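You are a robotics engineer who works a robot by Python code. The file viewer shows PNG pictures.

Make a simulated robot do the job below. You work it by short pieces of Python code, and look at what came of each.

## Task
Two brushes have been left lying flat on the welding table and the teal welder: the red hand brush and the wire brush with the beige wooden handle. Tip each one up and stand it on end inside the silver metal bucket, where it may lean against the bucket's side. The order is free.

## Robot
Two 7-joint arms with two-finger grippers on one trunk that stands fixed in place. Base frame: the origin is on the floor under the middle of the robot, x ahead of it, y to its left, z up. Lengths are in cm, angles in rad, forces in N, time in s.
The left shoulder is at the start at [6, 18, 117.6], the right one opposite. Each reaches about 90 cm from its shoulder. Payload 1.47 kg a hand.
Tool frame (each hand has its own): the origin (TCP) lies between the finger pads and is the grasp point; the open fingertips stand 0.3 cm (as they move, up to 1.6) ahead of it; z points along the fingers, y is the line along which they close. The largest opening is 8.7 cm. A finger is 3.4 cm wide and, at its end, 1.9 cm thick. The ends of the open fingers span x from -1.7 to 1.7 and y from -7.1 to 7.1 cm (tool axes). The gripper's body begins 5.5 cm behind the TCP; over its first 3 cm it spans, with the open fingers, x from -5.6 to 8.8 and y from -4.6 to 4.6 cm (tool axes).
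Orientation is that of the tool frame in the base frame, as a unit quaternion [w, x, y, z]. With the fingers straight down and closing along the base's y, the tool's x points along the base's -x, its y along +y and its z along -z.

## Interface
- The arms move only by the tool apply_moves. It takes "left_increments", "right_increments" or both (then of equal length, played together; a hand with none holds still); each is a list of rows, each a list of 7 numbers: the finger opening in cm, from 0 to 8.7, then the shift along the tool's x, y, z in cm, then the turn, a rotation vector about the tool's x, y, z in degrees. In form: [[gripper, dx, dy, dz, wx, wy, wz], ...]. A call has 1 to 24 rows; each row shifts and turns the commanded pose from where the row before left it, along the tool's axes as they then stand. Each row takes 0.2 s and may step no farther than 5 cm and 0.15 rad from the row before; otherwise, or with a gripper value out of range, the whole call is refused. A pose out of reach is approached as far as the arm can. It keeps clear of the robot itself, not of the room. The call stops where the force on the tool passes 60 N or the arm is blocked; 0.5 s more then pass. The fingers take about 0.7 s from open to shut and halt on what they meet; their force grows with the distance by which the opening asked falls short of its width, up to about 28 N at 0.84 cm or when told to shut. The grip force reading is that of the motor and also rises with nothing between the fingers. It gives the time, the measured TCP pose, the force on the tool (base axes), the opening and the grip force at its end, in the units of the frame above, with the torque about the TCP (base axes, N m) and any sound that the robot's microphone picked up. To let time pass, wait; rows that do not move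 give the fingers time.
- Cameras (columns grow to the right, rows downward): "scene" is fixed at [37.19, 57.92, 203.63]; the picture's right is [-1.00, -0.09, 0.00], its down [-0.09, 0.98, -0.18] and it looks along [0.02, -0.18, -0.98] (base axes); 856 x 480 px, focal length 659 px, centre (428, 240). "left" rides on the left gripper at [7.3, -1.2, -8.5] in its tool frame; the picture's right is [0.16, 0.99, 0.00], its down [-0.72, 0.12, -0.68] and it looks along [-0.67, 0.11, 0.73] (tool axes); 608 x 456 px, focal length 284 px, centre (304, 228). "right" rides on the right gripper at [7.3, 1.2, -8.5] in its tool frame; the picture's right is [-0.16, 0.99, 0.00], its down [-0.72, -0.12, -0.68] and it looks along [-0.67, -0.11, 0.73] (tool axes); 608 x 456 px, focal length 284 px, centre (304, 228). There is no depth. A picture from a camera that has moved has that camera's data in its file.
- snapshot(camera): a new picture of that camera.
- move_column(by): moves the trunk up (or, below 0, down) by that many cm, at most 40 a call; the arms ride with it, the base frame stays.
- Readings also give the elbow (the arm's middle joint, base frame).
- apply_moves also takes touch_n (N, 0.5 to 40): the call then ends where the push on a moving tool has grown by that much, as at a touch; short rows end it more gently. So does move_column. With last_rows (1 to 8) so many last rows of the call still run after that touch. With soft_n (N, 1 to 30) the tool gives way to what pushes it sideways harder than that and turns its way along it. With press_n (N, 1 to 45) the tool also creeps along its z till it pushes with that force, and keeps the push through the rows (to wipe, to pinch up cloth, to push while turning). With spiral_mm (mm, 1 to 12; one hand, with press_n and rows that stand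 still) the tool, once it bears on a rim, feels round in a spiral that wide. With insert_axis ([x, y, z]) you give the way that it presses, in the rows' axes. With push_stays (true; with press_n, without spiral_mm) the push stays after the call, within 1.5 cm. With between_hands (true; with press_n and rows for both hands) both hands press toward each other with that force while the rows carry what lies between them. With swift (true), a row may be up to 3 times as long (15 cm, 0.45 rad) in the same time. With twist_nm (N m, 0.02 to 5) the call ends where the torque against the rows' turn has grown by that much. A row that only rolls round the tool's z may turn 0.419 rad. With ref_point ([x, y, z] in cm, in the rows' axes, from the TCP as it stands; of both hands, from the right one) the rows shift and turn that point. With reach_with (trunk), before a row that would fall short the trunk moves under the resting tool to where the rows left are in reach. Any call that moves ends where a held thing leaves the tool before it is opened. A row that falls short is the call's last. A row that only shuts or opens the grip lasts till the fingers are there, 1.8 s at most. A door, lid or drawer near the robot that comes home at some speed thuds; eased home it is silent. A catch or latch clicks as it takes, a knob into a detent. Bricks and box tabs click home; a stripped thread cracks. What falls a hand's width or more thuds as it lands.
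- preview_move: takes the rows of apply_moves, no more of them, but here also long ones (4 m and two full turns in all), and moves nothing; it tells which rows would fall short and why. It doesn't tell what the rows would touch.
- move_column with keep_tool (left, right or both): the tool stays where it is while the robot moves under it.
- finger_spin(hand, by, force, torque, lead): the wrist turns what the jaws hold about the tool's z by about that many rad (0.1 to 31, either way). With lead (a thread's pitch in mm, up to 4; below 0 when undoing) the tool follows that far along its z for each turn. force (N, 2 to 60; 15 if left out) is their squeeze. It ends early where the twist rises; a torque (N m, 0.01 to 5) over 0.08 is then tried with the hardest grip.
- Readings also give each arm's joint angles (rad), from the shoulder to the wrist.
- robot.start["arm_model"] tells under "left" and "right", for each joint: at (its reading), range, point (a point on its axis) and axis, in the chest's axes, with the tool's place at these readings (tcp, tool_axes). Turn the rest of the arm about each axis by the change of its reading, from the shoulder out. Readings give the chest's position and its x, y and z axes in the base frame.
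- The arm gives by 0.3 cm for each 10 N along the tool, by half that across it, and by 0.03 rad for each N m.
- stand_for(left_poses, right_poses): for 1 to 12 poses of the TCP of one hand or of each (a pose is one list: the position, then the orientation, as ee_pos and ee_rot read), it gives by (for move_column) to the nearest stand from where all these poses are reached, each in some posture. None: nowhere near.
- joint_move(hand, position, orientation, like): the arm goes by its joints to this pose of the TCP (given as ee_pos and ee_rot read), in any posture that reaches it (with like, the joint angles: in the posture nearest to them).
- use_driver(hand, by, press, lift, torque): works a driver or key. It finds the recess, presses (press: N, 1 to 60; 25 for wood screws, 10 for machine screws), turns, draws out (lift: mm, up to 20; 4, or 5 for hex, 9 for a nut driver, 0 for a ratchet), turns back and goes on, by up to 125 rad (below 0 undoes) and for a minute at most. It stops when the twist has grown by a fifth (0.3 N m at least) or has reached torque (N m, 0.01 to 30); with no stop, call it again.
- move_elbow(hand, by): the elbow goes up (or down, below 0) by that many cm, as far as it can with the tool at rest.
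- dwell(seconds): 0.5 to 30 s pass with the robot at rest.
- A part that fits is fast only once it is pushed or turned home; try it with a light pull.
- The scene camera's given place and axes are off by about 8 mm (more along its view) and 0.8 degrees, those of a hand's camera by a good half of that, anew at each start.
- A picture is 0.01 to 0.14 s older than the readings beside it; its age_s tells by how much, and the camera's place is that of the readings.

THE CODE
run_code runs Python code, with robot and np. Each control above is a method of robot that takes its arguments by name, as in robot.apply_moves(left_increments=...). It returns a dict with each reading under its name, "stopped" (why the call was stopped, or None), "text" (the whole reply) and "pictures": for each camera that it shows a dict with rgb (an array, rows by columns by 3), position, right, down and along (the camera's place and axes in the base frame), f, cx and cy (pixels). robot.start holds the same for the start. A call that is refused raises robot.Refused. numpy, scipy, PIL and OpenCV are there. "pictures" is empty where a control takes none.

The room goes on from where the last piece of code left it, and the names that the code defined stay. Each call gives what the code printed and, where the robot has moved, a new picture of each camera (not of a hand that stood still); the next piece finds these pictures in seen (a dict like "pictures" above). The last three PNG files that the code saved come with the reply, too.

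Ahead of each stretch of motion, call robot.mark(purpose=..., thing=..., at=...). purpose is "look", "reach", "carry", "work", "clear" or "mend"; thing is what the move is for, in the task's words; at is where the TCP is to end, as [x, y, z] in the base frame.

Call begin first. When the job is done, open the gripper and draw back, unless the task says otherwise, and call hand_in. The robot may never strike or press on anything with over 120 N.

Request:
begin()

```text
The code runs in /workdir/runs/start0.
clock: 0.0
left_ee_pos: [36.03, 41.72, 130.17]
left_ee_rot: [0.0, 0.0, 1.0, 0.001]
left_wrist_force: [-0.4, -0.1, -0.7]
left_ft_torque: [-0.02, -0.01, 0.01]
left_gripper_width: 8.67
left_grip_force: 0.1
left_joint angles: [0.368, -0.147, 0.002, 1.785, -0.332, 1.382, -0.325]
left_elbow: [4.86, 30.16, 152.09]
right_ee_pos: [46.47, 1.44, 128.89]
right_ee_rot: [0.0, 0.0, 1.0, -0.001]
right_wrist_force: [-0.3, -0.3, 0.7]
right_ft_torque: [0.0, 0.01, 0.0]
right_gripper_width: 8.68
right_grip_force: 0.0
right_joint angles: [-0.55, 0.393, 0.091, 1.597, -0.319, 1.377, 0.735]
right_elbow: [20.8, -20.2, 151.09]
trunk travel left (down, up): [-17.5, 5.5]
chest position: [3.04, -0.02, 117.54]
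chest axes: [[1.0, 0.0, 0.0], [0.0, 1.0, 0.0], [0.0, 0.0, 1.0]]
at 0 s; pictures: scene, right, left
```

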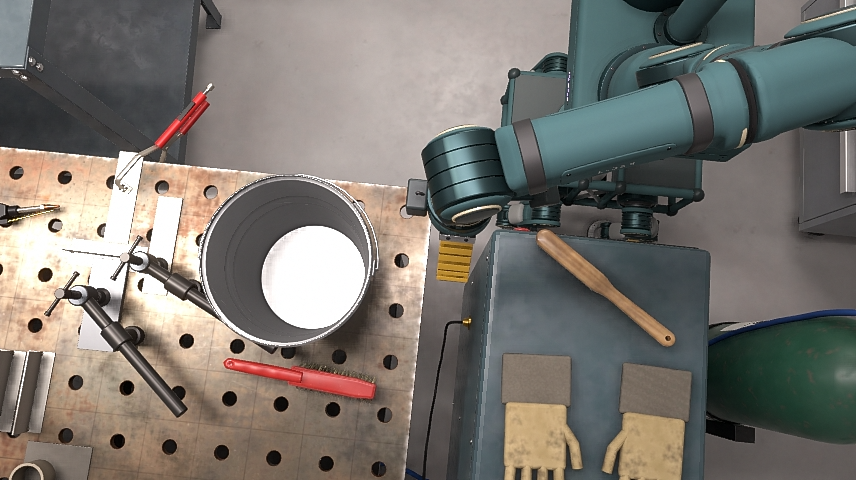

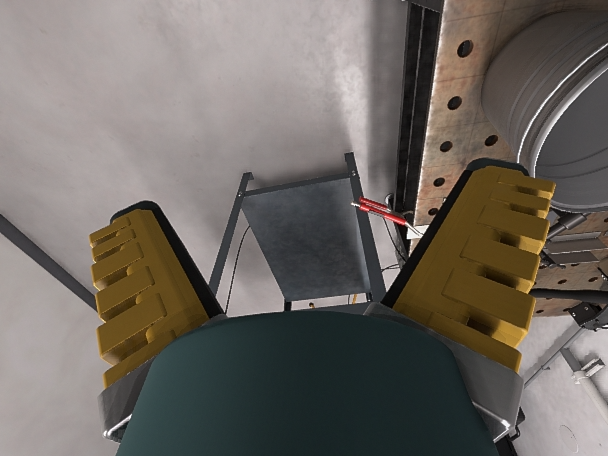

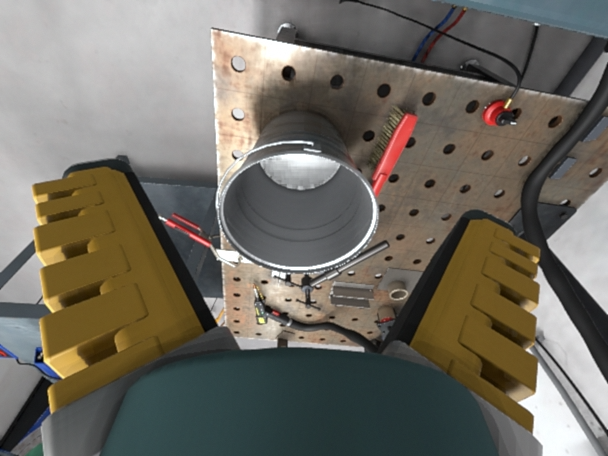

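```python
from PIL import Image
import cv2, json
st=robot.start
print([k for k in st.keys()])
P=st['pictures']
for k,v in P.items():
    print(k,{a:(np.round(b,4).tolist() if a!='rgb' else b.shape) for a,b in v.items()})
print(st['arm_model'])
def crop(pic,box,s,name):
    im=Image.fromarray(pic['rgb'] if isinstance(pic,dict) else pic).crop(box)
    im=im.resize((int(im.width*s),int(im.height*s)),Image.LANCZOS); im.save(name); return im
crop(P['scene'],(180,150,440,430),3.5,'a.png')
crop(P['scene'],(440,190,740,480),3.5,'b.png')
crop(P['left'],(150,0,550,350),3,'c.png')
```

```text
['stopped', 'text', 'clock', 'left_ee_pos', 'left_ee_rot', 'left_wrist_force', 'left_ft_torque', 'left_gripper_width', 'left_grip_force', 'left_joint angles', 'left_elbow', 'right_ee_pos', 'right_ee_rot', 'right_wrist_force', 'right_ft_torque', 'right_gripper_width', 'right_grip_force', 'right_joint angles', 'right_elbow', 'trunk travel left (down, up)', 'chest position', 'chest axes', 'pictures', 'arm_model']
scene {'position': [37.19, 57.92, 203.63], 'right': [-0.9958, -0.0914, 0.0], 'down': [-0.0899, 0.9799, -0.1783], 'along': [0.0163, -0.1776, -0.984], 'f': 659.4, 'cx': 428.0, 'cy': 240.0, 'age_s': 0.111, 'rgb': (480, 856, 3)}
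right {'position': [39.0, 2.72, 137.08], 'right': [0.157, 0.9876, 0.0001], 'down': [0.7229, -0.115, 0.6813], 'along': [0.6729, -0.1069, -0.732], 'f': 283.5, 'cx': 304.0, 'cy': 228.0, 'age_s': 0.113, 'rgb': (456, 608, 3)}
left {'position': [28.69, 40.58, 138.52], 'right': [-0.1586, 0.9874, 0.0003], 'down': [0.7242, 0.1161, 0.6798], 'along': [0.6711, 0.1081, -0.7334], 'f': 283.5, 'cx': 304.0, 'cy': 228.0, 'age_s': 0.106, 'rgb': (456, 608, 3)}
{'left': {'at': [0.36879, -0.14661, 0.00227, 1.78547, -0.33144, 1.38317, -0.32393], 'range': [[-2.25147, 2.25147], [-1.46608, 2.05949], [-2.56563, 2.56563], [0.03491, 2.56563], [-2.86234, 2.86234], [-2.00713, 2.00713], [-3.00197, 3.00197]], 'point': [[3.0, 12.29, -15.56], [3.0, 17.97, 0.0], [1.51, 21.13, 10.35], [1.5, 29.95, 34.54], [11.76, 34.68, 36.02], [33.04, 41.83, 31.76], [33.04, 41.83, 24.76]], 'axis': [[0.0, 0.3429, 0.9394], [-0.3605, 0.8762, -0.3198], [0.1363, -0.2897, -0.9474], [-0.3584, 0.8771, -0.3198], [-0.9314, -0.3126, 0.1865], [-0.3182, 0.948, -0.0001], [-0.0001, 0.0, 1.0]], 'slides': [False, False, False, False, False, False, False], 'tcp': [33.04, 41.82, 12.52], 'tool_axes': [[-1.0, 0.0001, -0.0001], [0.0001, 1.0, 0.0], [0.0001, 0.0, -1.0]]}, 'right': {'at': [-0.54926, 0.3934, 0.09041, 1.5975, -0.31992, 1.37672, 0.73409], 'range': [[-2.25147, 2.25147], [-1.46608, 2.05949], [-2.56563, 2.56563], [0.03491, 2.56563], [-2.86234, 2.86234], [-2.00713, 2.00713], [-3.00197, 3.00197]], 'point': [[3.0, -12.29, -15.56], [3.0, -17.97, 0.0], [6.57, -19.37, 10.22], [17.67, -20.2, 33.45], [26.8, -13.55, 34.87], [43.45, 1.48, 30.47], [43.45, 1.48, 23.47]], 'axis': [[0.0, 0.3429, -0.9394], [-0.522, 0.8012, 0.2925], [0.327, -0.1287, 0.9362], [-0.591, 0.7452, 0.3089], [0.7284, 0.6575, -0.1926], [-0.6701, 0.7423, 0.0002], [0.0, 0.0003, -1.0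]], 'slides': [False, False, False, False, False, False, False], 'tcp': [43.45, 1.48, 11.23], 'tool_axes': [[-1.0, -0.0003, 0.0], [-0.0003, 1.0, 0.0003], [0.0, 0.0003, -1.0]]}}
at 0 s; pictures: a.png, b.png, c.png
```

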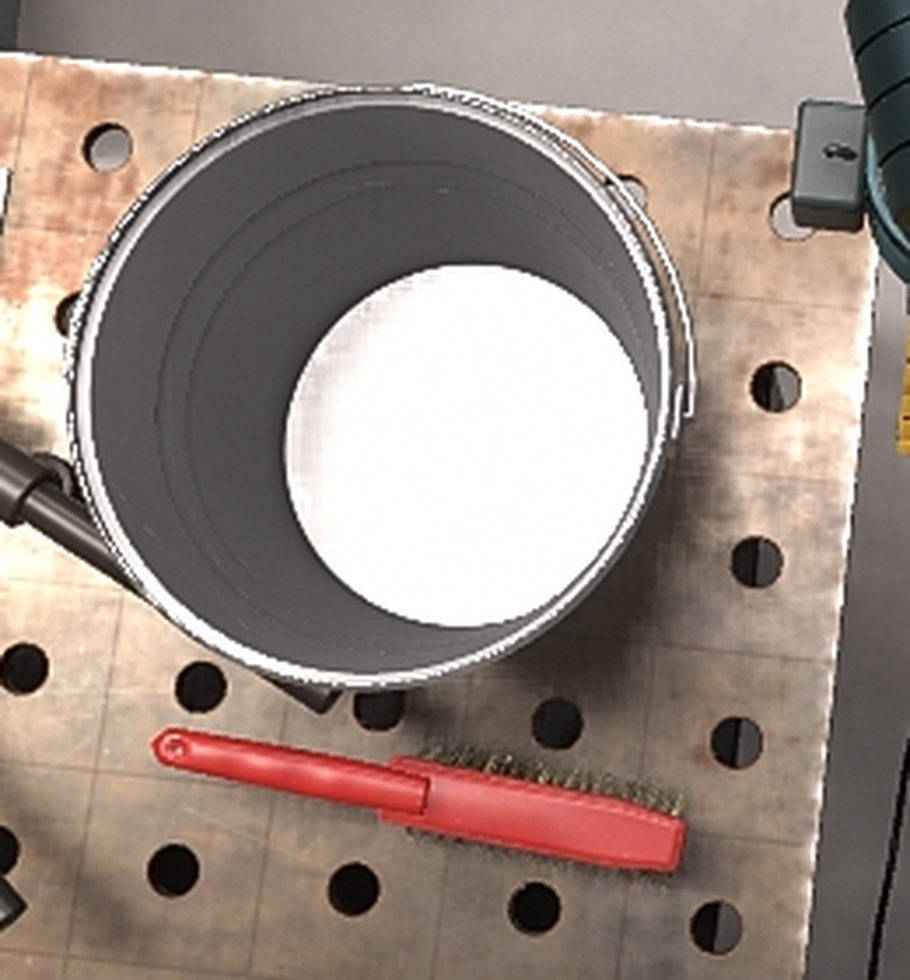

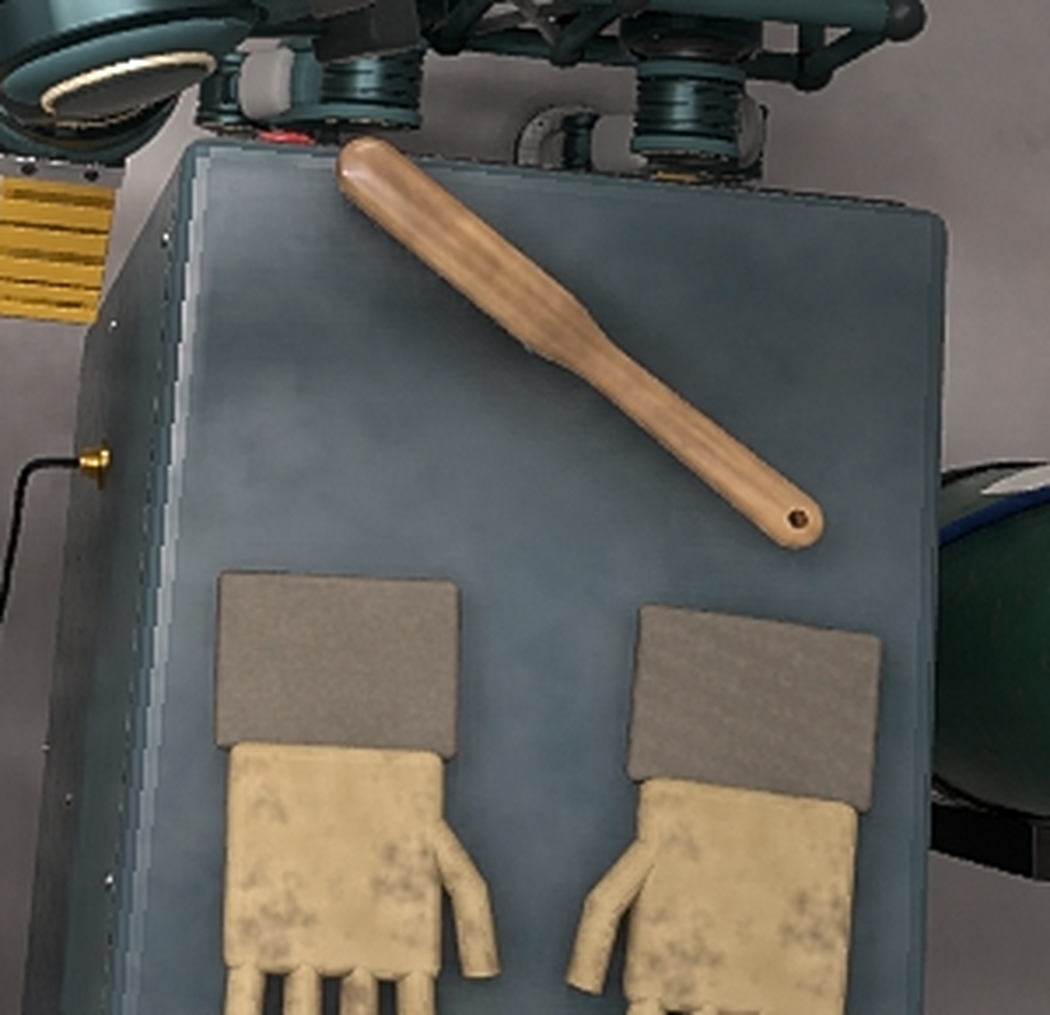

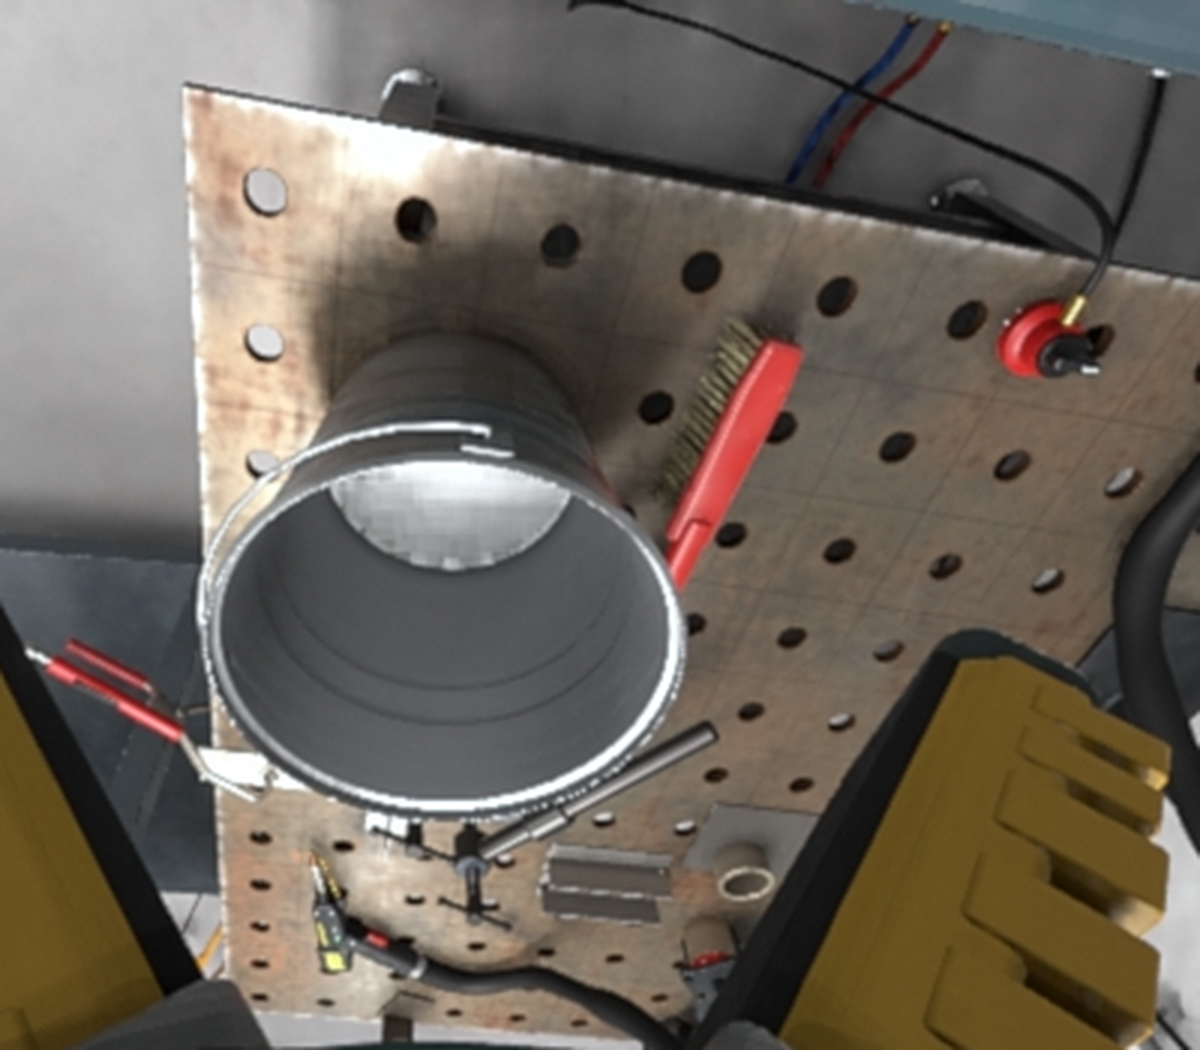

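```python
def ray(p,u,v):
    d=np.array(p['along'])+np.array(p['right'])*(u-p['cx'])/p['f']+np.array(p['down'])*(v-p['cy'])/p['f']
    return np.array(p['position'],float),d/np.linalg.norm(d)
def proj(p,X):
    X=np.atleast_2d(X)-np.array(p['position']); z=X@np.array(p['along'])
    return np.stack([p['cx']+p['f']*(X@np.array(p['right']))/z,p['cy']+p['f']*(X@np.array(p['down']))/z],1)
def onz(p,u,v,z):
    o,d=ray(p,u,v); return o+d*(z-o[2])/d[2]
def tri(*obs):
    A=np.zeros((3,3));b=np.zeros(3);rs=[]
    for p,u,v in obs:
        o,d=ray(p,u,v);M=np.eye(3)-np.outer(d,d);A+=M;b+=M@o;rs.append((o,M))
    X=np.linalg.solve(A,b)
    return X,[round(float(np.linalg.norm(M@(X-o))),2) for o,M in rs]
np.set_printoptions(precision=2,suppress=True)
S0,L0,R0=P['scene'],P['left'],P['right']
sa=lambda x,y:(180+x/3.5-.5,150+y/3.5-.5)
sb=lambda x,y:(440+x/3.5-.5,190+y/3.5-.5)
lc=lambda x,y:(150+x/3-.5,y/3-.5)
pairs=[(sa(794,216),lc(266,191)),(sa(776,387),lc(416,219)),(sa(756,562),lc(561,245)),(sa(737,743),lc(701,271)),(sa(717,928),lc(836,296)),(sa(557,723),lc(656,408)),(sa(354,889),lc(731,534)),((326,463),lc(897,447)),((274,458),lc(839,550)),(sa(174,870),lc(692,624))]
for a,b in pairs: print(tri((S0,*a),(L0,*b)))
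print('brush end',tri((S0,*sa(684,822)),(L0,*lc(770,340))),tri((S0,*sa(678,870)),(L0,*lc(803,350))))
print('handle step',tri((S0,*sa(428,814)),(L0,*lc(711,522))))
crop(P['right'],(400,0,608,300),4,'a.png')
```

```text
(array([43.88, 30.41, 79.05]), [0.23, 0.23])
(array([43.91, 39.91, 79.23]), [0.12, 0.12])
(array([44.07, 49.4 , 78.71]), [0.1, 0.1])
(array([44.17, 59.01, 78.5 ]), [0.04, 0.04])
(array([44.26, 68.62, 78.4 ]), [0.03, 0.03])
(array([53.76, 58.9 , 78.7 ]), [0.12, 0.12])
(array([63.44, 68.48, 78.41]), [0.16, 0.16])
(array([53.87, 78.07, 78.62]), [0.09, 0.09])
(array([63.46, 78.1 , 78.37]), [0.07, 0.07])
(array([72.98, 68.41, 78.57]), [0.2, 0.2])
brush end (array([46.12, 63.16, 83.73]), [0.08, 0.08]) (array([46.24, 65.48, 83.91]), [0.02, 0.02])
handle step (array([59.02, 63.87, 84.58]), [0.01, 0.01])
at 0 s; pictures: a.png
```

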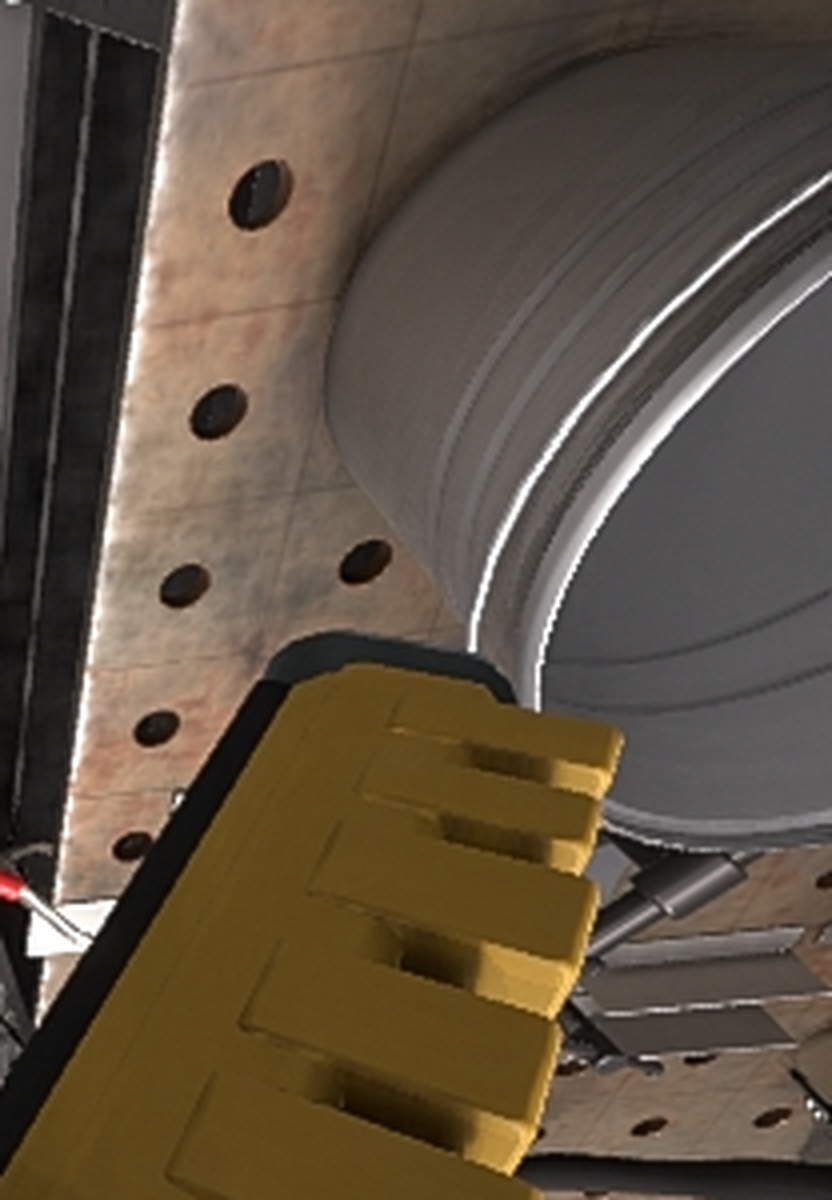

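```python
for x in (43.9,53.5,63.1,72.7,82.3,91.9):
    print(x,proj(R0,[x,30.3,78.7]),proj(R0,[x,39.9,78.7]),proj(S0,[x,30.3,78.7]),proj(L0,[x,30.3,78.7]))
rc=lambda x,y:(400+x/4-.5,y/4-.5)
print([rc(260,194),rc(218,411),rc(184,585),rc(156,728),rc(132,846),rc(365,561)])
from scipy.optimize import least_squares
# rim points
rimS=[sa(*q) for q in [(370,96),(82,390),(372,683),(664,390),(170,175),(580,185),(580,598),(165,598)]]
rimL=[lc(*q) for q in [(450,459),(215,620),(450,806),(677,630),(300,500),(600,510),(610,755),(290,750)]]
def res(q):
    r=[]
    for p,pts in ((S0,rimS),(L0,rimL)):
        for u,v in pts:
            X=onz(p,u,v,q[2]); r.append(np.hypot(X[0]-q[0],X[1]-q[1])-q[3])
    return r
o=least_squares(res,[58,42,105,13]);print('rim',o.x,o.fun)
for z in (78.7,80,81):
    pts=np.array([onz(S0,*sa(*q),z) for q in [(286,446),(650,446),(468,264),(468,627)]]);print(z,pts.mean(0),np.linalg.norm(pts[0]-pts[1]))
```

```text
43.9 [[488.26 -31.29]] [[556.66 -45.06]] [[406.57 212.21]] [[236.66  62.91]]
53.5 [[472.86  42.23]] [[531.83  31.85]] [[357.39 207.8 ]] [[236.7  113.99]]
63.1 [[461.01  98.79]] [[512.83  90.69]] [[308.33 203.4 ]] [[236.73 155.08]]
72.7 [[451.61 143.65]] [[497.83 137.15]] [[259.39 199.01]] [[236.75 188.84]]
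82.3 [[443.98 180.1 ]] [[485.68 174.77]] [[210.57 194.64]] [[236.77 217.07]]
91.9 [[437.65 210.31]] [[475.64 205.85]] [[161.86 190.27]] [[236.79 241.04]]
[(464.5, 48.0), (454.0, 102.25), (445.5, 145.75), (438.5, 181.5), (432.5, 211.0), (490.75, 139.75)]
rim [ 60.77  44.7  101.69  13.01] [ 0.41 -0.12  0.09  0.08  0.56 -0.02  0.39 -0.22 -0.18  0.03 -0.03  0.14
 -0.29 -0.28  0.03 -0.59]
78.7 [60.4  44.41 78.7 ] 19.822798649479818
80 [60.16 44.55 80.  ] 19.616526030858793
81 [59.98 44.66 81.  ] 19.457854785765697
at 0 s; pictures: none, as the robot has not moved
```

```python
from scipy.spatial.transform import Rotation as Rot
def adj(p,e):
    M=np.array([p['right'],p['down'],p['along']]).T
    M2=M@Rot.from_rotvec(np.radians(e[3:6])).as_matrix()
    q=dict(p);q['position']=np.array(p['position'])+M@e[:3];q['right'],q['down'],q['along']=M2[:,0],M2[:,1],M2[:,2];return q
# (i along x, j along y)
gS={(0,1):sa(776,387),(0,2):sa(756,562),(0,3):sa(737,743),(0,4):sa(717,928),(1,3):sa(557,723),(1,4):sa(535,908),(2,4):sa(354,889),(3,4):sa(174,870),(3,3):sa(201,686),(4,3):sa(24,668),(4,0):sa(107,147),(0,0):sa(794,216)}
gL={(0,0):lc(266,191),(0,1):lc(416,219),(0,2):lc(561,245),(0,3):lc(701,271),(0,4):lc(836,296),(0,5):lc(967,319),(1,0):lc(265,343),(1,3):lc(656,408),(1,5):lc(897,447),(1,6):lc(1012,465),(1,7):lc(1122,482),(2,4):lc(731,534),(2,5):lc(839,550),(2,6):lc(945,566),(2,7):lc(1047,580),(3,5):lc(791,637),(3,6):lc(888,650),(4,5):lc(751,711),(4,6):lc(841,721),(5,5):lc(716,775),(5,6):lc(801,784)}
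gR={(1,0):rc(260,194),(2,0):rc(218,411),(3,0):rc(184,585),(4,0):rc(156,728),(5,0):rc(132,846),(3,1):rc(365,561)}
# refine the scene holes automatically
g=cv2.cvtColor(S0['rgb'],cv2.COLOR_RGB2GRAY).astype(float)
more={(0,5):(378.5,469),(1,5):(326,463),(2,5):(274,458),(3,5):(221,452),(4,5):(169,447),(5,5):(117,441.5),(6,5):(65.5,436),(5,0):(161.5,187.5),(7,0):(64.5,177.5),(8,0):(16,172.5),(7,2):(45,274),(7,3):(35,325),(6,4):(76,382),(5,4):(126.5,388)}
gS.update(more)
def G(q,i,j):
    c,s=np.cos(q[3]),np.sin(q[3]);return np.array([q[0]+q[4]*(c*i-s*j),q[1]+q[4]*(s*i+c*j),q[2]])
sigS=np.array([.5,.5,1,.46,.46,.46]);sigH=np.array([.28,.28,.4,.27,.27,.27])
def res(q):
    r=[]
    for p,gg,e,sg in ((S0,gS,q[5:11],sigS),(L0,gL,q[11:17],sigH),(R0,gR,q[17:23],sigH)):
        pp=adj(p,e)
        for (i,j),uv in gg.items(): r+=list((proj(pp,G(q,i,j))[0]-uv)/0.5)
        r+=list(e/sg)
    return np.array(r)
o=least_squares(res,np.r_[43.9,30.3,78.7,0,9.6,np.zeros(18)])
print(o.x[:5],o.x[5:].reshape(3,6),o.fun.std(),np.abs(o.fun).max())
C=np.linalg.inv(o.jac.T@o.jac);print(np.sqrt(np.diag(C)))
print(o.fun)
```

```text
[44.54 30.17 76.43 -0.    9.82] [[-0.17 -0.31 -0.32 -0.38 -0.14 -0.28]
 [ 0.07  0.04  0.28  0.16 -0.02 -0.12]
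 [-0.02 -0.1  -0.28  0.14 -0.06  0.  ]] 0.4308395021886025 1.2703100702021857
[0.29 0.25 0.71 0.   0.1  0.34 0.35 0.71 0.14 0.14 0.19 0.24 0.24 0.29
 0.14 0.18 0.17 0.26 0.24 0.31 0.2  0.22 0.22]
[-0.13 -0.43  0.4  -0.11  0.06 -0.53 -0.   -0.45  0.53  0.42  0.24  0.2
  0.21  0.31 -0.07  0.45  0.07  0.68 -0.28  0.58  0.45  0.5   0.2  -0.46
 -0.1  -0.46 -0.26  0.45 -1.11 -0.61  0.35  0.36  0.13 -0.63  0.22 -0.59
 -0.38 -0.52  0.19 -1.05  0.22 -0.07  0.63  0.46  0.06  1.27 -0.3   0.3
 -1.26  0.62 -0.03 -0.75 -0.34 -0.63 -0.32 -0.82 -0.31 -0.62 -0.54  0.42
  0.17  0.11  0.41  0.44  0.4   0.12  0.32 -0.15 -0.3   0.32 -0.53 -0.01
  0.24 -0.73 -0.18 -0.61 -0.53 -0.17  0.07  0.55  0.04  0.04  0.27  0.02
 -0.26 -0.3  -0.12  0.41  0.33 -0.06  0.54  0.01 -0.09 -0.27  0.25  0.54
 -0.03 -0.74 -0.29 -0.27  0.24  0.14  0.69  0.58 -0.09 -0.43  0.43 -0.51
 -0.01  0.16 -0.13  0.3  -0.11 -0.03  0.25  0.19 -0.53 -0.11 -0.09 -0.37
 -0.7   0.52 -0.21  0.01]
at 0 s; pictures: none, as the robot has not moved
```

```python
eS,eL,eR=o.x[5:11].copy(),o.x[11:17].copy(),o.x[17:23].copy(); gq=o.x[:5].copy()
S=adj(S0,eS);L=adj(L0,eL)
def resr(q):
    r=[]
    for p,pts in ((S,rimS),(L,rimL)):
        for u,v in pts:
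            X=onz(p,u,v,q[2]); r.append(np.hypot(X[0]-q[0],X[1]-q[1])-q[3])
    return r
oo=least_squares(resr,[58,42,105,13]);print('rim',oo.x,oo.fun)
print('floor',np.array([onz(S,*sa(*q),77) for q in [(286,446),(650,446),(468,264),(468,627)]]))
print('brush end',tri((S,*sa(684,822)),(L,*lc(770,340))),tri((S,*sa(678,870)),(L,*lc(803,350))),tri((S,*sa(428,814)),(L,*lc(711,522))),onz(S,*sa(152,745),82.5))
for z in (85,92,99):
    a,b=onz(S,*sb(345,148),z),onz(S,*sb(817,540),z);print('wire',a,b,np.linalg.norm(a-b),np.degrees(np.arctan2(*(a-b)[1::-1])),'welder',onz(S,495,232,z-4),onz(S,710,251,z-4))
AM=st['arm_model']['left'];chest=np.array(st['chest position'])
def fk(q,ch=None):
    ch=chest if ch is None else ch
    R=np.eye(3);t=np.zeros(3);pts=[]
    for i in range(7):
        a=np.array(AM['axis'][i]);p=np.array(AM['point'][i]);pts.append(R@p+t+ch)
        Ri=Rot.from_rotvec(a/np.linalg.norm(a)*(q[i]-AM['at'][i])).as_matrix()
        t=R@(p-Ri@p)+t;R=R@Ri
    return R@np.array(AM['tcp'])+t+ch,R@np.array(AM['tool_axes']).T,np.array(pts)
lo,hi=np.array(AM['range']).T
def ik(p,R,q0,w=0.3):
    def f(q):
        a,b,_=fk(q);return np.r_[(a-p),30*Rot.from_matrix(b@R.T).as_rotvec(),w*(q-q0)*0.3,w*q[2]*0.2]
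    r=least_squares(f,np.clip(q0,lo+.02,hi-.02),bounds=(lo+.01,hi-.01));return r.x,np.linalg.norm(r.fun[:6])
def ori(az,tilt):
    # az: azimuth of tool x with the tool upright; tilt>0: fingers lean toward the camera side (camera on top)
    a=np.radians(az);t=np.radians(tilt);h=np.array([np.cos(a),np.sin(a),0]);dn=np.array([0,0,-1.])
    z=np.sin(t)*h+np.cos(t)*dn;x=np.cos(t)*h-np.sin(t)*dn
    return np.array([x,np.cross(z,x),z]).T
def quat(R):
    q=Rot.from_matrix(R).as_quat();return [q[3],q[0],q[1],q[2]]
def rmat(q): return Rot.from_quat([q[1],q[2],q[3],q[0]]).as_matrix()
q=np.array(st['left_joint angles'])
for n,p,az,t in [('start',(36,41.7,130),180,0),('mid',(18,52,122),250,15),('pre',(-3,52,108),324,35),('wire',(1,48,92),324,35),('lift',(10,52,115),290,15),('over',(62,47,126),206,-37),('in',(69,49,98),206,-37),('out',(58,46,115),200,-37),('pre red',(44,65,95),175,-35),('red',(52,64.5,81),175,-35),('up',(46,64,115),175,-10),('over',(54,45,124),180,40),('in',(54,45,97),180,40),('in2',(55,41,97),210,40),('in3',(55,49,97),150,40)]:
    q,e=ik(np.array(p,float),ori(az,t),q);print(n,q,round(e,2),'elbow',fk(q)[2][3],'wrist',fk(q)[2][5])
```

```text
rim [ 61.45  44.99 100.71  13.2 ] [ 0.22 -0.16  0.19  0.08  0.41 -0.14  0.46 -0.15 -0.18  0.23  0.    0.04
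 -0.19 -0.35 -0.05 -0.41]
floor [[71.17 45.99 77.  ]
 [51.12 44.05 77.  ]
 [62.44 34.83 77.  ]
 [59.89 54.88 77.  ]]
brush end (array([46.61, 63.85, 81.86]), [0.02, 0.02]) (array([46.72, 66.22, 82.1 ]), [0.08, 0.08]) (array([59.77, 64.58, 82.86]), [0.11, 0.11]) [74.44 62.6  82.5 ]
wire [19.61 33.57 85.  ] [-5.68 51.52 85.  ] 31.015605945730435 -35.35826080063575 welder [27.14 33.59 81.  ] [-13.51  33.31  81.  ]
wire [20.66 34.99 92.  ] [-3.15 51.88 92.  ] 29.1911399858011 -35.35826080063574 welder [27.73 34.96 88.  ] [-10.62  34.7   88.  ]
wire [21.7  36.41 99.  ] [-0.62 52.24 99.  ] 27.366674025871756 -35.35826080063573 welder [28.31 36.33 95.  ] [-7.72 36.09 95.  ]
start [ 0.37 -0.15  0.    1.79 -0.33  1.38 -0.32] 0.0 elbow [  4.44  29.9  152.09] wrist [ 36.    41.71 149.24]
mid [ 0.79 -0.17 -0.28  1.89 -0.18  1.37  0.2 ] 0.0 elbow [  3.44  29.4  152.2 ] wrist [ 19.69  56.68 140.58]
pre [ 1.56  0.2  -0.54  1.98  0.51  1.32  0.11] 0.0 elbow [  4.27  39.81 146.83] wrist [-11.93  58.48 123.76]
wire [ 1.64  0.5  -0.33  2.14  0.76  0.93 -0.12] 0.0 elbow [  3.3   47.54 138.89] wrist [ -7.94  54.48 107.76]
lift [ 1.52 -0.15  0.02  2.08  0.09  1.11  0.37] 0.0 elbow [  6.02  28.74 152.5 ] wrist [  8.29  56.68 133.58]
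over [ 0.52  0.3   0.28  1.48 -0.72  0.7   0.46] 0.0 elbow [ 18.93  35.29 147.07] wrist [ 51.59  41.93 141.37]
in [ 0.37  0.83 -0.15  1.38 -0.89  0.19  0.74] 0.0 elbow [ 33.27  35.78 134.25] wrist [ 58.59  43.93 113.37]
out [ 0.45  0.29  0.04  1.8  -0.73  0.32  0.43] 0.0 elbow [ 18.65  35.16 147.27] wrist [ 47.12  42.05 130.37]
pre red [ 1.62  0.85  0.91  1.54 -0.49  0.46 -0.92] 0.0 elbow [  7.56  52.76 128.69] wrist [ 33.01  65.97 110.76]
red [ 1.33  1.18  0.71  1.17 -0.49  0.41 -0.99] 0.0 elbow [ 16.7   52.94 116.65] wrist [41.01 65.47 96.76]
up [ 1.14  0.48  0.54  1.24 -0.42  1.14 -0.71] 0.0 elbow [ 15.98  44.62 140.54] wrist [ 42.67  64.3  133.95]
over [-0.08  0.88 -1.    0.84 -0.    2.   -0.69] 2.49 elbow [ 35.54  26.03 137.62] wrist [ 64.23  43.92 138.24]
in [ 0.15  1.18 -0.73  0.89  0.03  1.65 -0.51] 0.0 elbow [ 40.05  28.85 125.51] wrist [ 66.37  45.01 111.74]
in2 [ 0.24  1.14 -0.57  0.87  0.21  1.74 -0.03] 0.0 elbow [ 39.02  31.65 125.51] wrist [ 65.71  47.19 111.74]
in3 [ 0.18  1.09 -0.5   1.01 -0.43  1.42 -0.77] 0.0 elbow [ 38.99  29.95 127.98] wrist [ 65.72  42.82 111.74]
at 0 s; pictures: none, as the robot has not moved
```

```python
from scipy.interpolate import CubicSpline, PchipInterpolator
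def pose_of(r): return np.array(r['left_ee_pos'],float),rmat(r['left_ee_rot'])
def campic(p,R,e=None):
    # nominal left camera at a tool pose
    p0,R0_=pose_of(st);d=dict(L0)
    d['position']=p+R@(R0_.T@(np.array(L0['position'])-p0))
    for k in ('right','down','along'): d[k]=R@(R0_.T@np.array(L0[k]))
    return d
def path(keys,vmax=3.6,wmax=0.125,ease=0.25,n=None,nmin=3):
    # keys: rows of x,y,z,az,tilt,grip -> list of (p,R,grip), smooth, eased
    K=np.array(keys,float)
    def dist(a,b): return max(np.linalg.norm(a[:3]-b[:3])/vmax,Rot.from_matrix(ori(*a[3:5]).T@ori(*b[3:5])).magnitude()/wmax,1e-6)
    s=np.r_[0,np.cumsum([dist(a,b) for a,b in zip(K[:-1],K[1:])])]
    f=PchipInterpolator(s,K) if len(K)>2 else (lambda u:K[0]+np.outer(np.atleast_1d(u)/s[-1],K[1]-K[0]))
    u=np.linspace(0,s[-1],300);D=f(u);c=np.r_[0,np.cumsum([dist(a,b) for a,b in zip(D[:-1],D[1:])])]
    if n is None: n=max(nmin,int(np.ceil(c[-1]/(1-ease*0.6))))
    tt=(np.arange(n)+.5)/n;v=np.minimum(1,0.35+0.65*np.minimum(tt,1-tt)/max(ease,1e-6));cc=np.cumsum(v)/v.sum()*c[-1]
    D=f(np.interp(cc,c,u));D[-1]=K[-1]
    return [(d[:3].copy(),ori(d[3],d[4]),float(np.clip(d[5],0,8.7))) for d in D]
def rows_of(cur,ps):
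    p,R=cur;rows=[]
    for p2,R2,g in ps:
        rows.append([g]+list(R.T@(p2-p))+list(np.degrees(Rot.from_matrix(R.T@R2).as_rotvec())));p,R=p2,R2
    return [[float(x) for x in r] for r in rows]
def info(rows):
    a=np.array(rows);print(len(rows),'rows, max step',np.linalg.norm(a[:,1:4],axis=1).max().round(2),np.radians(np.linalg.norm(a[:,4:],axis=1)).max().round(3))
def azt(R):
    y=R[:,1];h=np.array([-y[1],y[0],0]);h/=np.linalg.norm(h)
    return np.degrees(np.arctan2(h[1],h[0]))%360,np.degrees(np.arctan2(R[:,2]@h,-R[2,2])),np.degrees(np.arcsin(y[2]))
cur=pose_of(st);print(azt(cur[1]),azt(ori(324,35)))
cp=campic(np.array([11,57,113.]),ori(288,35));print(cp['position'],proj(cp,[[20.7,35,92],[-3,52,92],[21.7,36.4,99],[27.7,35,88]]))
k0=[*cur[0],180,0,8.7]
ps=path([k0,[25,51,123,230,15,7.6],[11,57,113,288,35,6.5]])
rows=rows_of(cur,ps);info(rows)
print(robot.preview_move(left_increments=rows)['text'])
```

```text
(np.float64(180.0), np.float64(0.0), np.float64(0.11459152082900122)) (np.float64(324.0), np.float64(35.0), np.float64(0.0))
[ 12.45  56.19 124.05] [[ 292.19  -40.22]
 [ 412.68  212.12]
 [ 276.97 -102.02]
 [ 233.44  -46.32]]
19 rows, max step 2.2 0.124
every row is in reach
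at 0 s; pictures: scene
```

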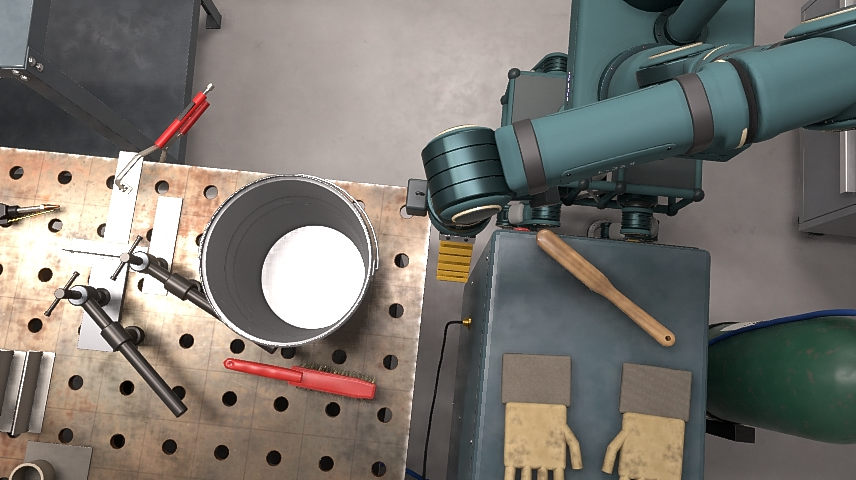

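```python
for p,az,t in [((14,52,116),270,35),((12,52,117),280,35),((10,52,117),290,35),((15,53,118),262,35),((15,53,118),262,30),((8,50,116),295,35)]:
    cp=campic(np.array(p,float),ori(az,t));print(p,az,t,cp['position'],proj(cp,[[20.7,35,92],[-3,52,92],[21.7,36.4,97],[27.7,35,88]]).round().tolist())
```

```text
(14, 52, 116) 270 35 [ 15.12  50.78 127.05] [[246.0, 40.0], [417.0, 215.0], [228.0, 27.0], [192.0, 46.0]]
(12, 52, 117) 280 35 [ 13.32  50.99 128.05] [[257.0, 35.0], [394.0, 232.0], [240.0, 19.0], [206.0, 31.0]]
(10, 52, 117) 290 35 [ 11.47  51.24 128.05] [[270.0, 25.0], [373.0, 243.0], [253.0, 4.0], [221.0, 12.0]]
(15, 53, 118) 262 35 [ 15.94  51.63 129.05] [[235.0, 46.0], [419.0, 189.0], [218.0, 37.0], [185.0, 60.0]]
(15, 53, 118) 262 30 [ 15.81  50.68 128.9 ] [[235.0, 19.0], [424.0, 172.0], [217.0, 10.0], [183.0, 32.0]]
(8, 50, 116) 295 35 [  9.53  49.37 127.05] [[261.0, 24.0], [350.0, 257.0], [241.0, 1.0], [214.0, 7.0]]
at 0 s; pictures: none, as the robot has not moved
```

```python
ps=path([k0,[25,48,123,226,19,7.6],[13,52,116,274,35,6.5]])
rows=rows_of(cur,ps);info(rows)
robot.mark(purpose='reach',thing='wire brush with the beige wooden handle',at=[13,52,116])
r=robot.apply_moves(left_increments=rows);print(r['text']);print(r['pictures'].keys())
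cmd=(ps[-1][0],ps[-1][1])
```

```text
17 rows, max step 2.07 0.123
clock: 3.9
left_ee_pos: [13.04, 52.03, 115.92]
left_ee_rot: [0.205, 0.699, -0.649, 0.222]
left_wrist_force: [0.4, 0.4, 0.6]
left_ft_torque: [-0.01, 0.03, -0.02]
left_gripper_width: 6.73
left_grip_force: 2.5
left_joint angles: [0.892, 0.042, -0.532, 1.869, 0.103, 1.491, 0.188]
left_elbow: [7.69, 35.07, 150.13]
right_ee_pos: [46.47, 1.45, 128.89]
right_ee_rot: [0.0, 0.0, 1.0, -0.001]
right_wrist_force: [-0.2, 0.8, -0.2]
right_ft_torque: [-0.01, 0.02, -0.02]
right_gripper_width: 8.68
right_grip_force: 0.1
right_joint angles: [-0.55, 0.393, 0.091, 1.597, -0.319, 1.377, 0.735]
right_elbow: [20.8, -20.2, 151.09]
left joints allow a turn about the tool's z of: [3.142, -2.793]
trunk travel left (down, up): [-17.5, 5.5]
chest position: [3.04, -0.02, 117.54]
chest axes: [[1.0, 0.0, 0.0], [0.0, 1.0, 0.0], [0.0, 0.0, 1.0]]
dict_keys([])
at 4 s; pictures: scene, left
```

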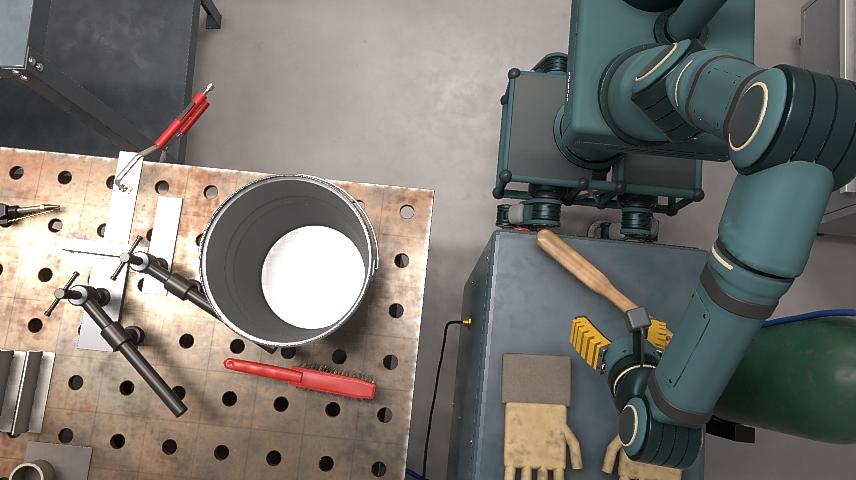

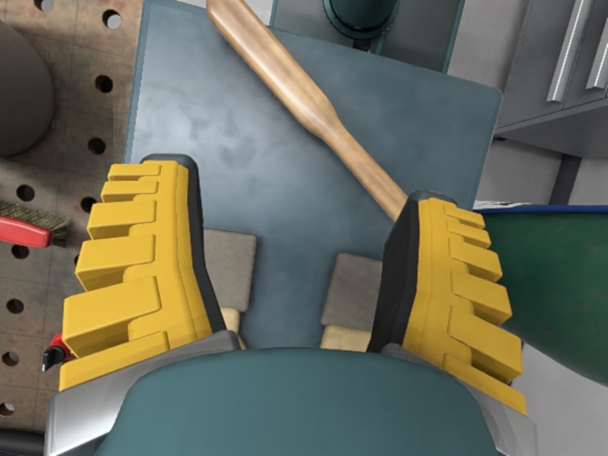

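```python
L1=seen['left'];S1=seen['scene']
print({a:np.round(b,3).tolist() for a,b in L1.items() if a!='rgb'})
La=adj(L1,eL)
for i,j in [(0,0),(0,1),(0,2),(0,3),(0,4),(1,3),(1,4),(1,5),(1,6),(1,7),(1,8)]: print((i,j),proj(La,G(gq,i,j)))
crop(L1,(180,0,520,260),3.5,'a.png')
crop(L1,(0,0,160,456),2.5,'b.png')
crop(S0,(520,220,720,360),5,'c.png')
```

```text
{'position': [14.44, 51.03, 127.04], 'right': [-0.975, -0.203, 0.09], 'down': [-0.189, 0.972, 0.138], 'along': [-0.116, 0.117, -0.986], 'f': 283.5, 'cx': 304.0, 'cy': 228.0, 'age_s': 0.129}
(0, 0) [[112.06  15.05]]
(0, 1) [[103.96  80.5 ]]
(0, 2) [[ 96.25 142.77]]
(0, 3) [[ 88.91 202.08]]
(0, 4) [[ 81.91 258.65]]
(1, 3) [[ 24.77 189.66]]
(1, 4) [[ 19.13 247.88]]
(1, 5) [[ 13.74 303.4 ]]
(1, 6) [[  8.6  356.41]]
(1, 7) [[  3.69 407.07]]
(1, 8) [[ -1.02 455.54]]
at 4 s; pictures: a.png, b.png, c.png
```

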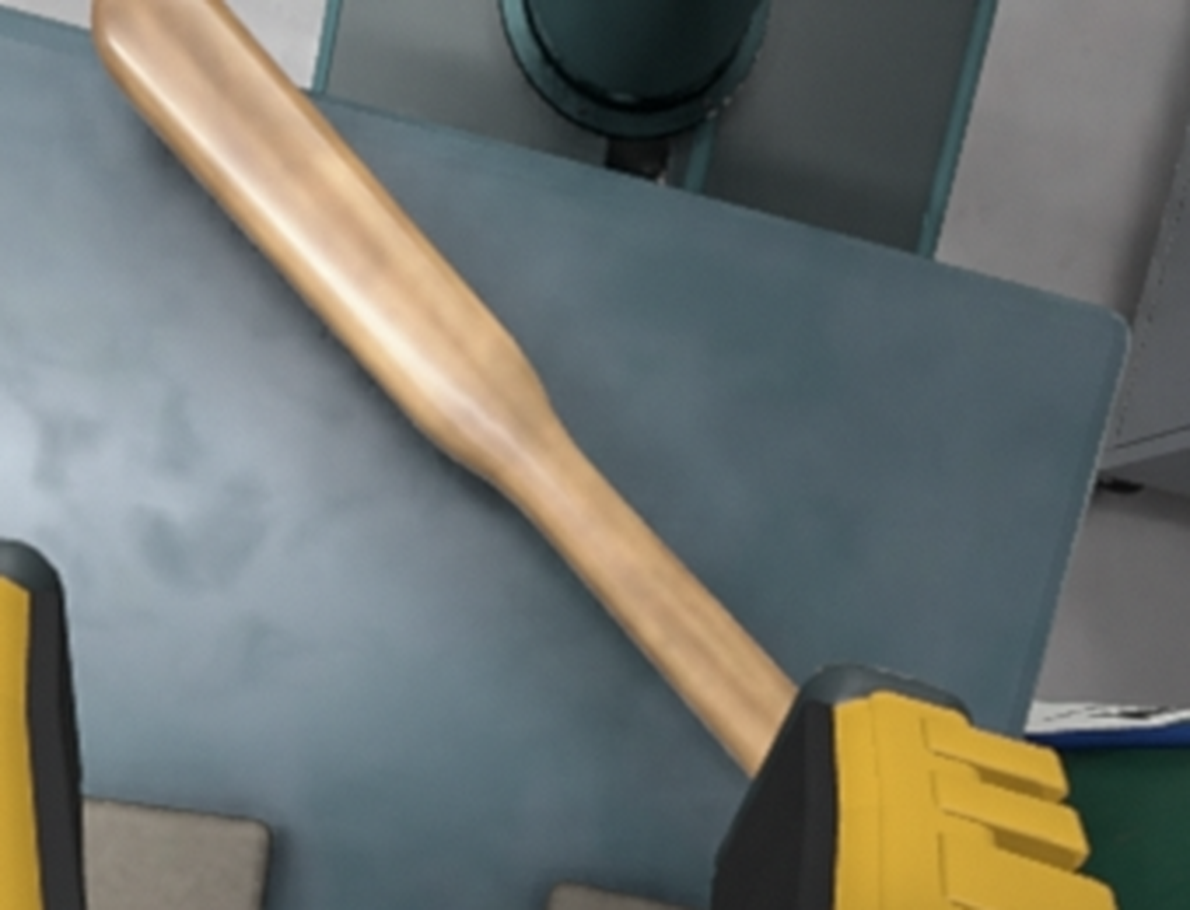

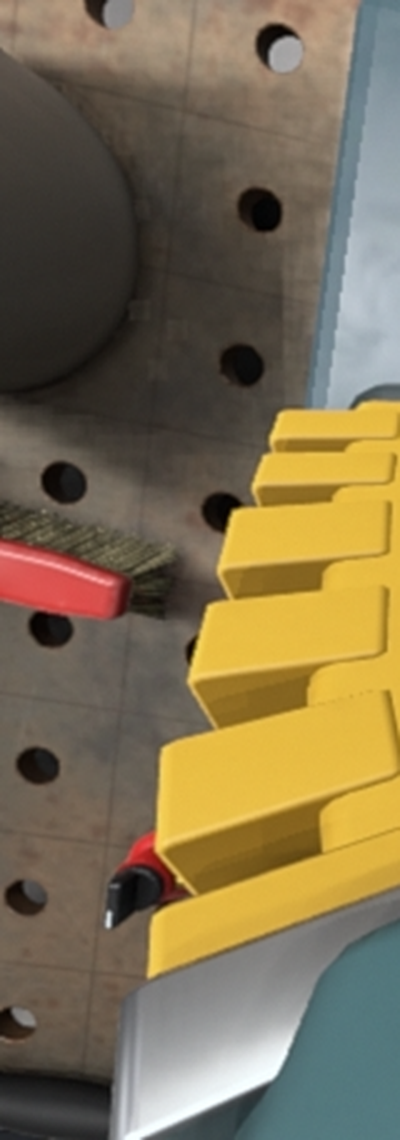

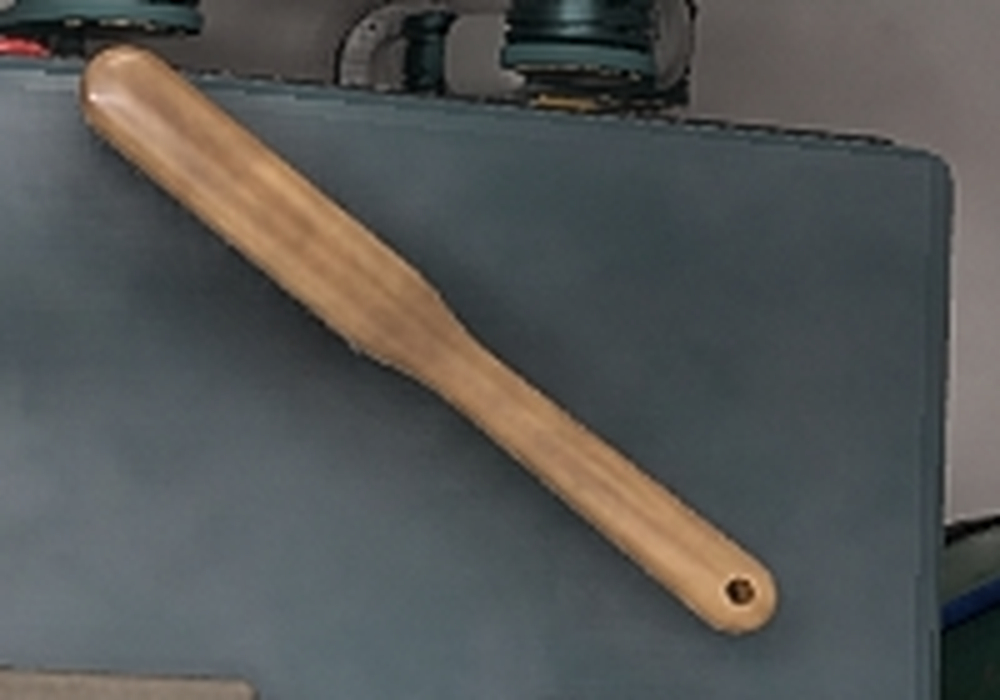

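```python
lb=lambda x,y:(x/2.5-.5,y/2.5-.5); la=lambda x,y:(180+x/3.5-.5,y/3.5-.5); sc=lambda x,y:(520+x/5-.5,220+y/5-.5)
gL1={(0,0):lb(280,48),(0,1):lb(260,209),(0,2):lb(241,365),(1,3):lb(63,482),(1,5):lb(38,765),(1,6):lb(26,897),(1,4):lb(50,628)}
views=[('S',S0,gS),('L',L0,gL),('R',R0,gR),('L',L1,gL1)]
free=[[('S',S0,sb(458,586)),('L',L1,la(267,822))],[('S',S0,sb(642,606)),('L',L1,la(553,886))],[('S',S0,sc(945,157)),('L',L1,la(1124,314))]]
def BA(views,free,x0):
    def E(q): return {'S':q[5:11],'L':q[11:17],'R':q[17:23]}
    def res(q):
        r=[];e=E(q)
        for k,p,gg in views:
            pp=adj(p,e[k])
            for (i,j),uv in gg.items(): r+=list((proj(pp,G(q,i,j))[0]-uv)/0.5)
        for ob in free:
            obs=[(adj(p,e[k]),*uv) for k,p,uv in ob];X,_=tri(*obs)
            for pp,u,v in obs: r+=list((proj(pp,X)[0]-(u,v))/0.9)
        return np.r_[r,e['S']/sigS,e['L']/sigH,e['R']/sigH]
    o=least_squares(res,x0);print(o.x[:5],o.x[5:].reshape(3,6),o.fun.std(),np.abs(o.fun).max(),np.sqrt(np.diag(np.linalg.inv(o.jac.T@o.jac)))[:5]);return o
o=BA(views,free,o.x)
eS,eL,eR=o.x[5:11].copy(),o.x[11:17].copy(),o.x[17:23].copy(); gq=o.x[:5].copy()
S=adj(S0,eS);L=adj(L0,eL);La=adj(L1,eL)
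for ob in free: print(tri((S,*ob[0][2]),(La,*ob[1][2])))
print('neck',tri((S,*sc(395,320)),(La,*la(490,410))),tri((S,*sc(438,292)),(La,*la(540,378))),tri((S,*sc(360,347)),(La,*la(450,457))))
# axis as the meeting of two planes
def plane(p,a,b):
    o1,d1=ray(p,*a);_,d2=ray(p,*b);n=np.cross(d1,d2);n/=np.linalg.norm(n);return n,n@o1
n1,c1=plane(S,sc(125,88),sc(738,591));n2,c2=plane(La,la(160,25),la(778,735))
for uv in (sc(93,61),sc(395,320),sc(738,591),sc(767,617)):
    o1,d1=ray(S,*uv);print(o1+d1*(c2-n2@o1)/(n2@d1))
print(np.degrees(np.arccos(abs(n1@n2))))
```

```text
[44.69 30.31 75.79 -0.    9.9 ] [[-0.12 -0.58 -0.65 -0.6  -0.23 -0.43]
 [ 0.3  -0.    0.3   0.17 -0.02 -0.1 ]
 [-0.04 -0.1  -0.14  0.11 -0.05 -0.07]] 0.5503643350901611 1.419257496013368 [0.24 0.11 0.53 0.   0.08]
(array([15.34, 55.88, 98.86]), [0.13, 0.13])
(array([ 6.98, 56.05, 98.87]), [0.0, 0.0])
(array([-5.89, 36.74, 98.54]), [0.16, 0.16])
neck (array([ 11.86,  44.09, 100.73]), [0.14, 0.14]) (array([ 10.86,  43.27, 101.7 ]), [0.06, 0.06]) (array([12.39, 44.82, 98.2 ]), [0.04, 0.04])
[ 22.48  37.48 103.86]
[ 14.9   45.73 112.73]
[  2.38  51.82 104.98]
[  2.14  52.59 106.77]
1.5403260004302728
at 4 s; pictures: none, as the robot has not moved
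```

```python
for z in (100,101.7,103):
    a,b,h=onz(S,*sc(93,61),z),onz(S,*sc(767,617),z),onz(S,*sc(738,591),z);print(a,b,h,np.linalg.norm(a-b),np.degrees(np.arctan2(*(a-b)[1::-1])), onz(La,*la(160,25),z),onz(La,*la(778,735),z))
a,b=onz(S,*sc(93,61),101.7),onz(S,*sc(767,617),101.7);ax=(a-b)/np.linalg.norm(a-b)
g0=b+ax*5.5;g0[2]=101
Rg=ori(324.6,35);pre=g0-Rg[:,2]*6+np.array([0,0,2.])
print(g0,pre)
cp=campic(pre,Rg);print(cp['position'],proj(cp,[a,b,g0]))
ps=path([[*cmd[0],274,35,6.5],[6,52.5,112.5,302,35,6.2],[*pre,324.6,35,6.0]])
rows=rows_of(cmd,ps);info(rows)
print(robot.preview_move(left_increments=rows)['text'])
q,e=ik(pre,Rg,np.array(r['left_joint angles']));print(q,fk(q)[2])
```

```text
[ 21.91  36.71 100.  ] [ -0.3   52.25 100.  ] [  0.63  51.54 100.  ] 27.111160469238488 -34.97938838207293 [ 21.43  36.91 100.  ] [  1.94  50.45 100.  ]
[ 22.16  37.05 101.7 ] [  0.31  52.34 101.7 ] [  1.23  51.63 101.7 ] 26.669588730678903 -34.97938838207294 [ 20.97  37.8  101.7 ] [  2.71  50.49 101.7 ]
[ 22.35  37.31 103.  ] [  0.78  52.4  103.  ] [  1.68  51.71 103.  ] 26.331916224721564 -34.97938838207294 [ 20.61  38.49 103.  ] [  3.3   50.51 103.  ]
[  4.82  49.18 101.  ] [  2.01  51.18 107.91]
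[  3.66  51.38 118.97] [[ 353.62 -280.67]
 [ 290.65  242.87]
 [ 300.6   153.87]]
9 rows, max step 1.91 0.117
every row is in reach
[ 1.35  0.14 -0.62  2.07  0.54  1.25  0.21] [[  6.04  12.27 101.98]
 [  6.04  17.95 117.54]
 [  6.38  23.04 127.2 ]
 [  5.68  37.98 148.16]
 [  1.21  46.3  141.78]
 [ -6.99  57.56 123.67]
 [ -3.72  55.24 117.94]]
at 4 s; pictures: scene
```

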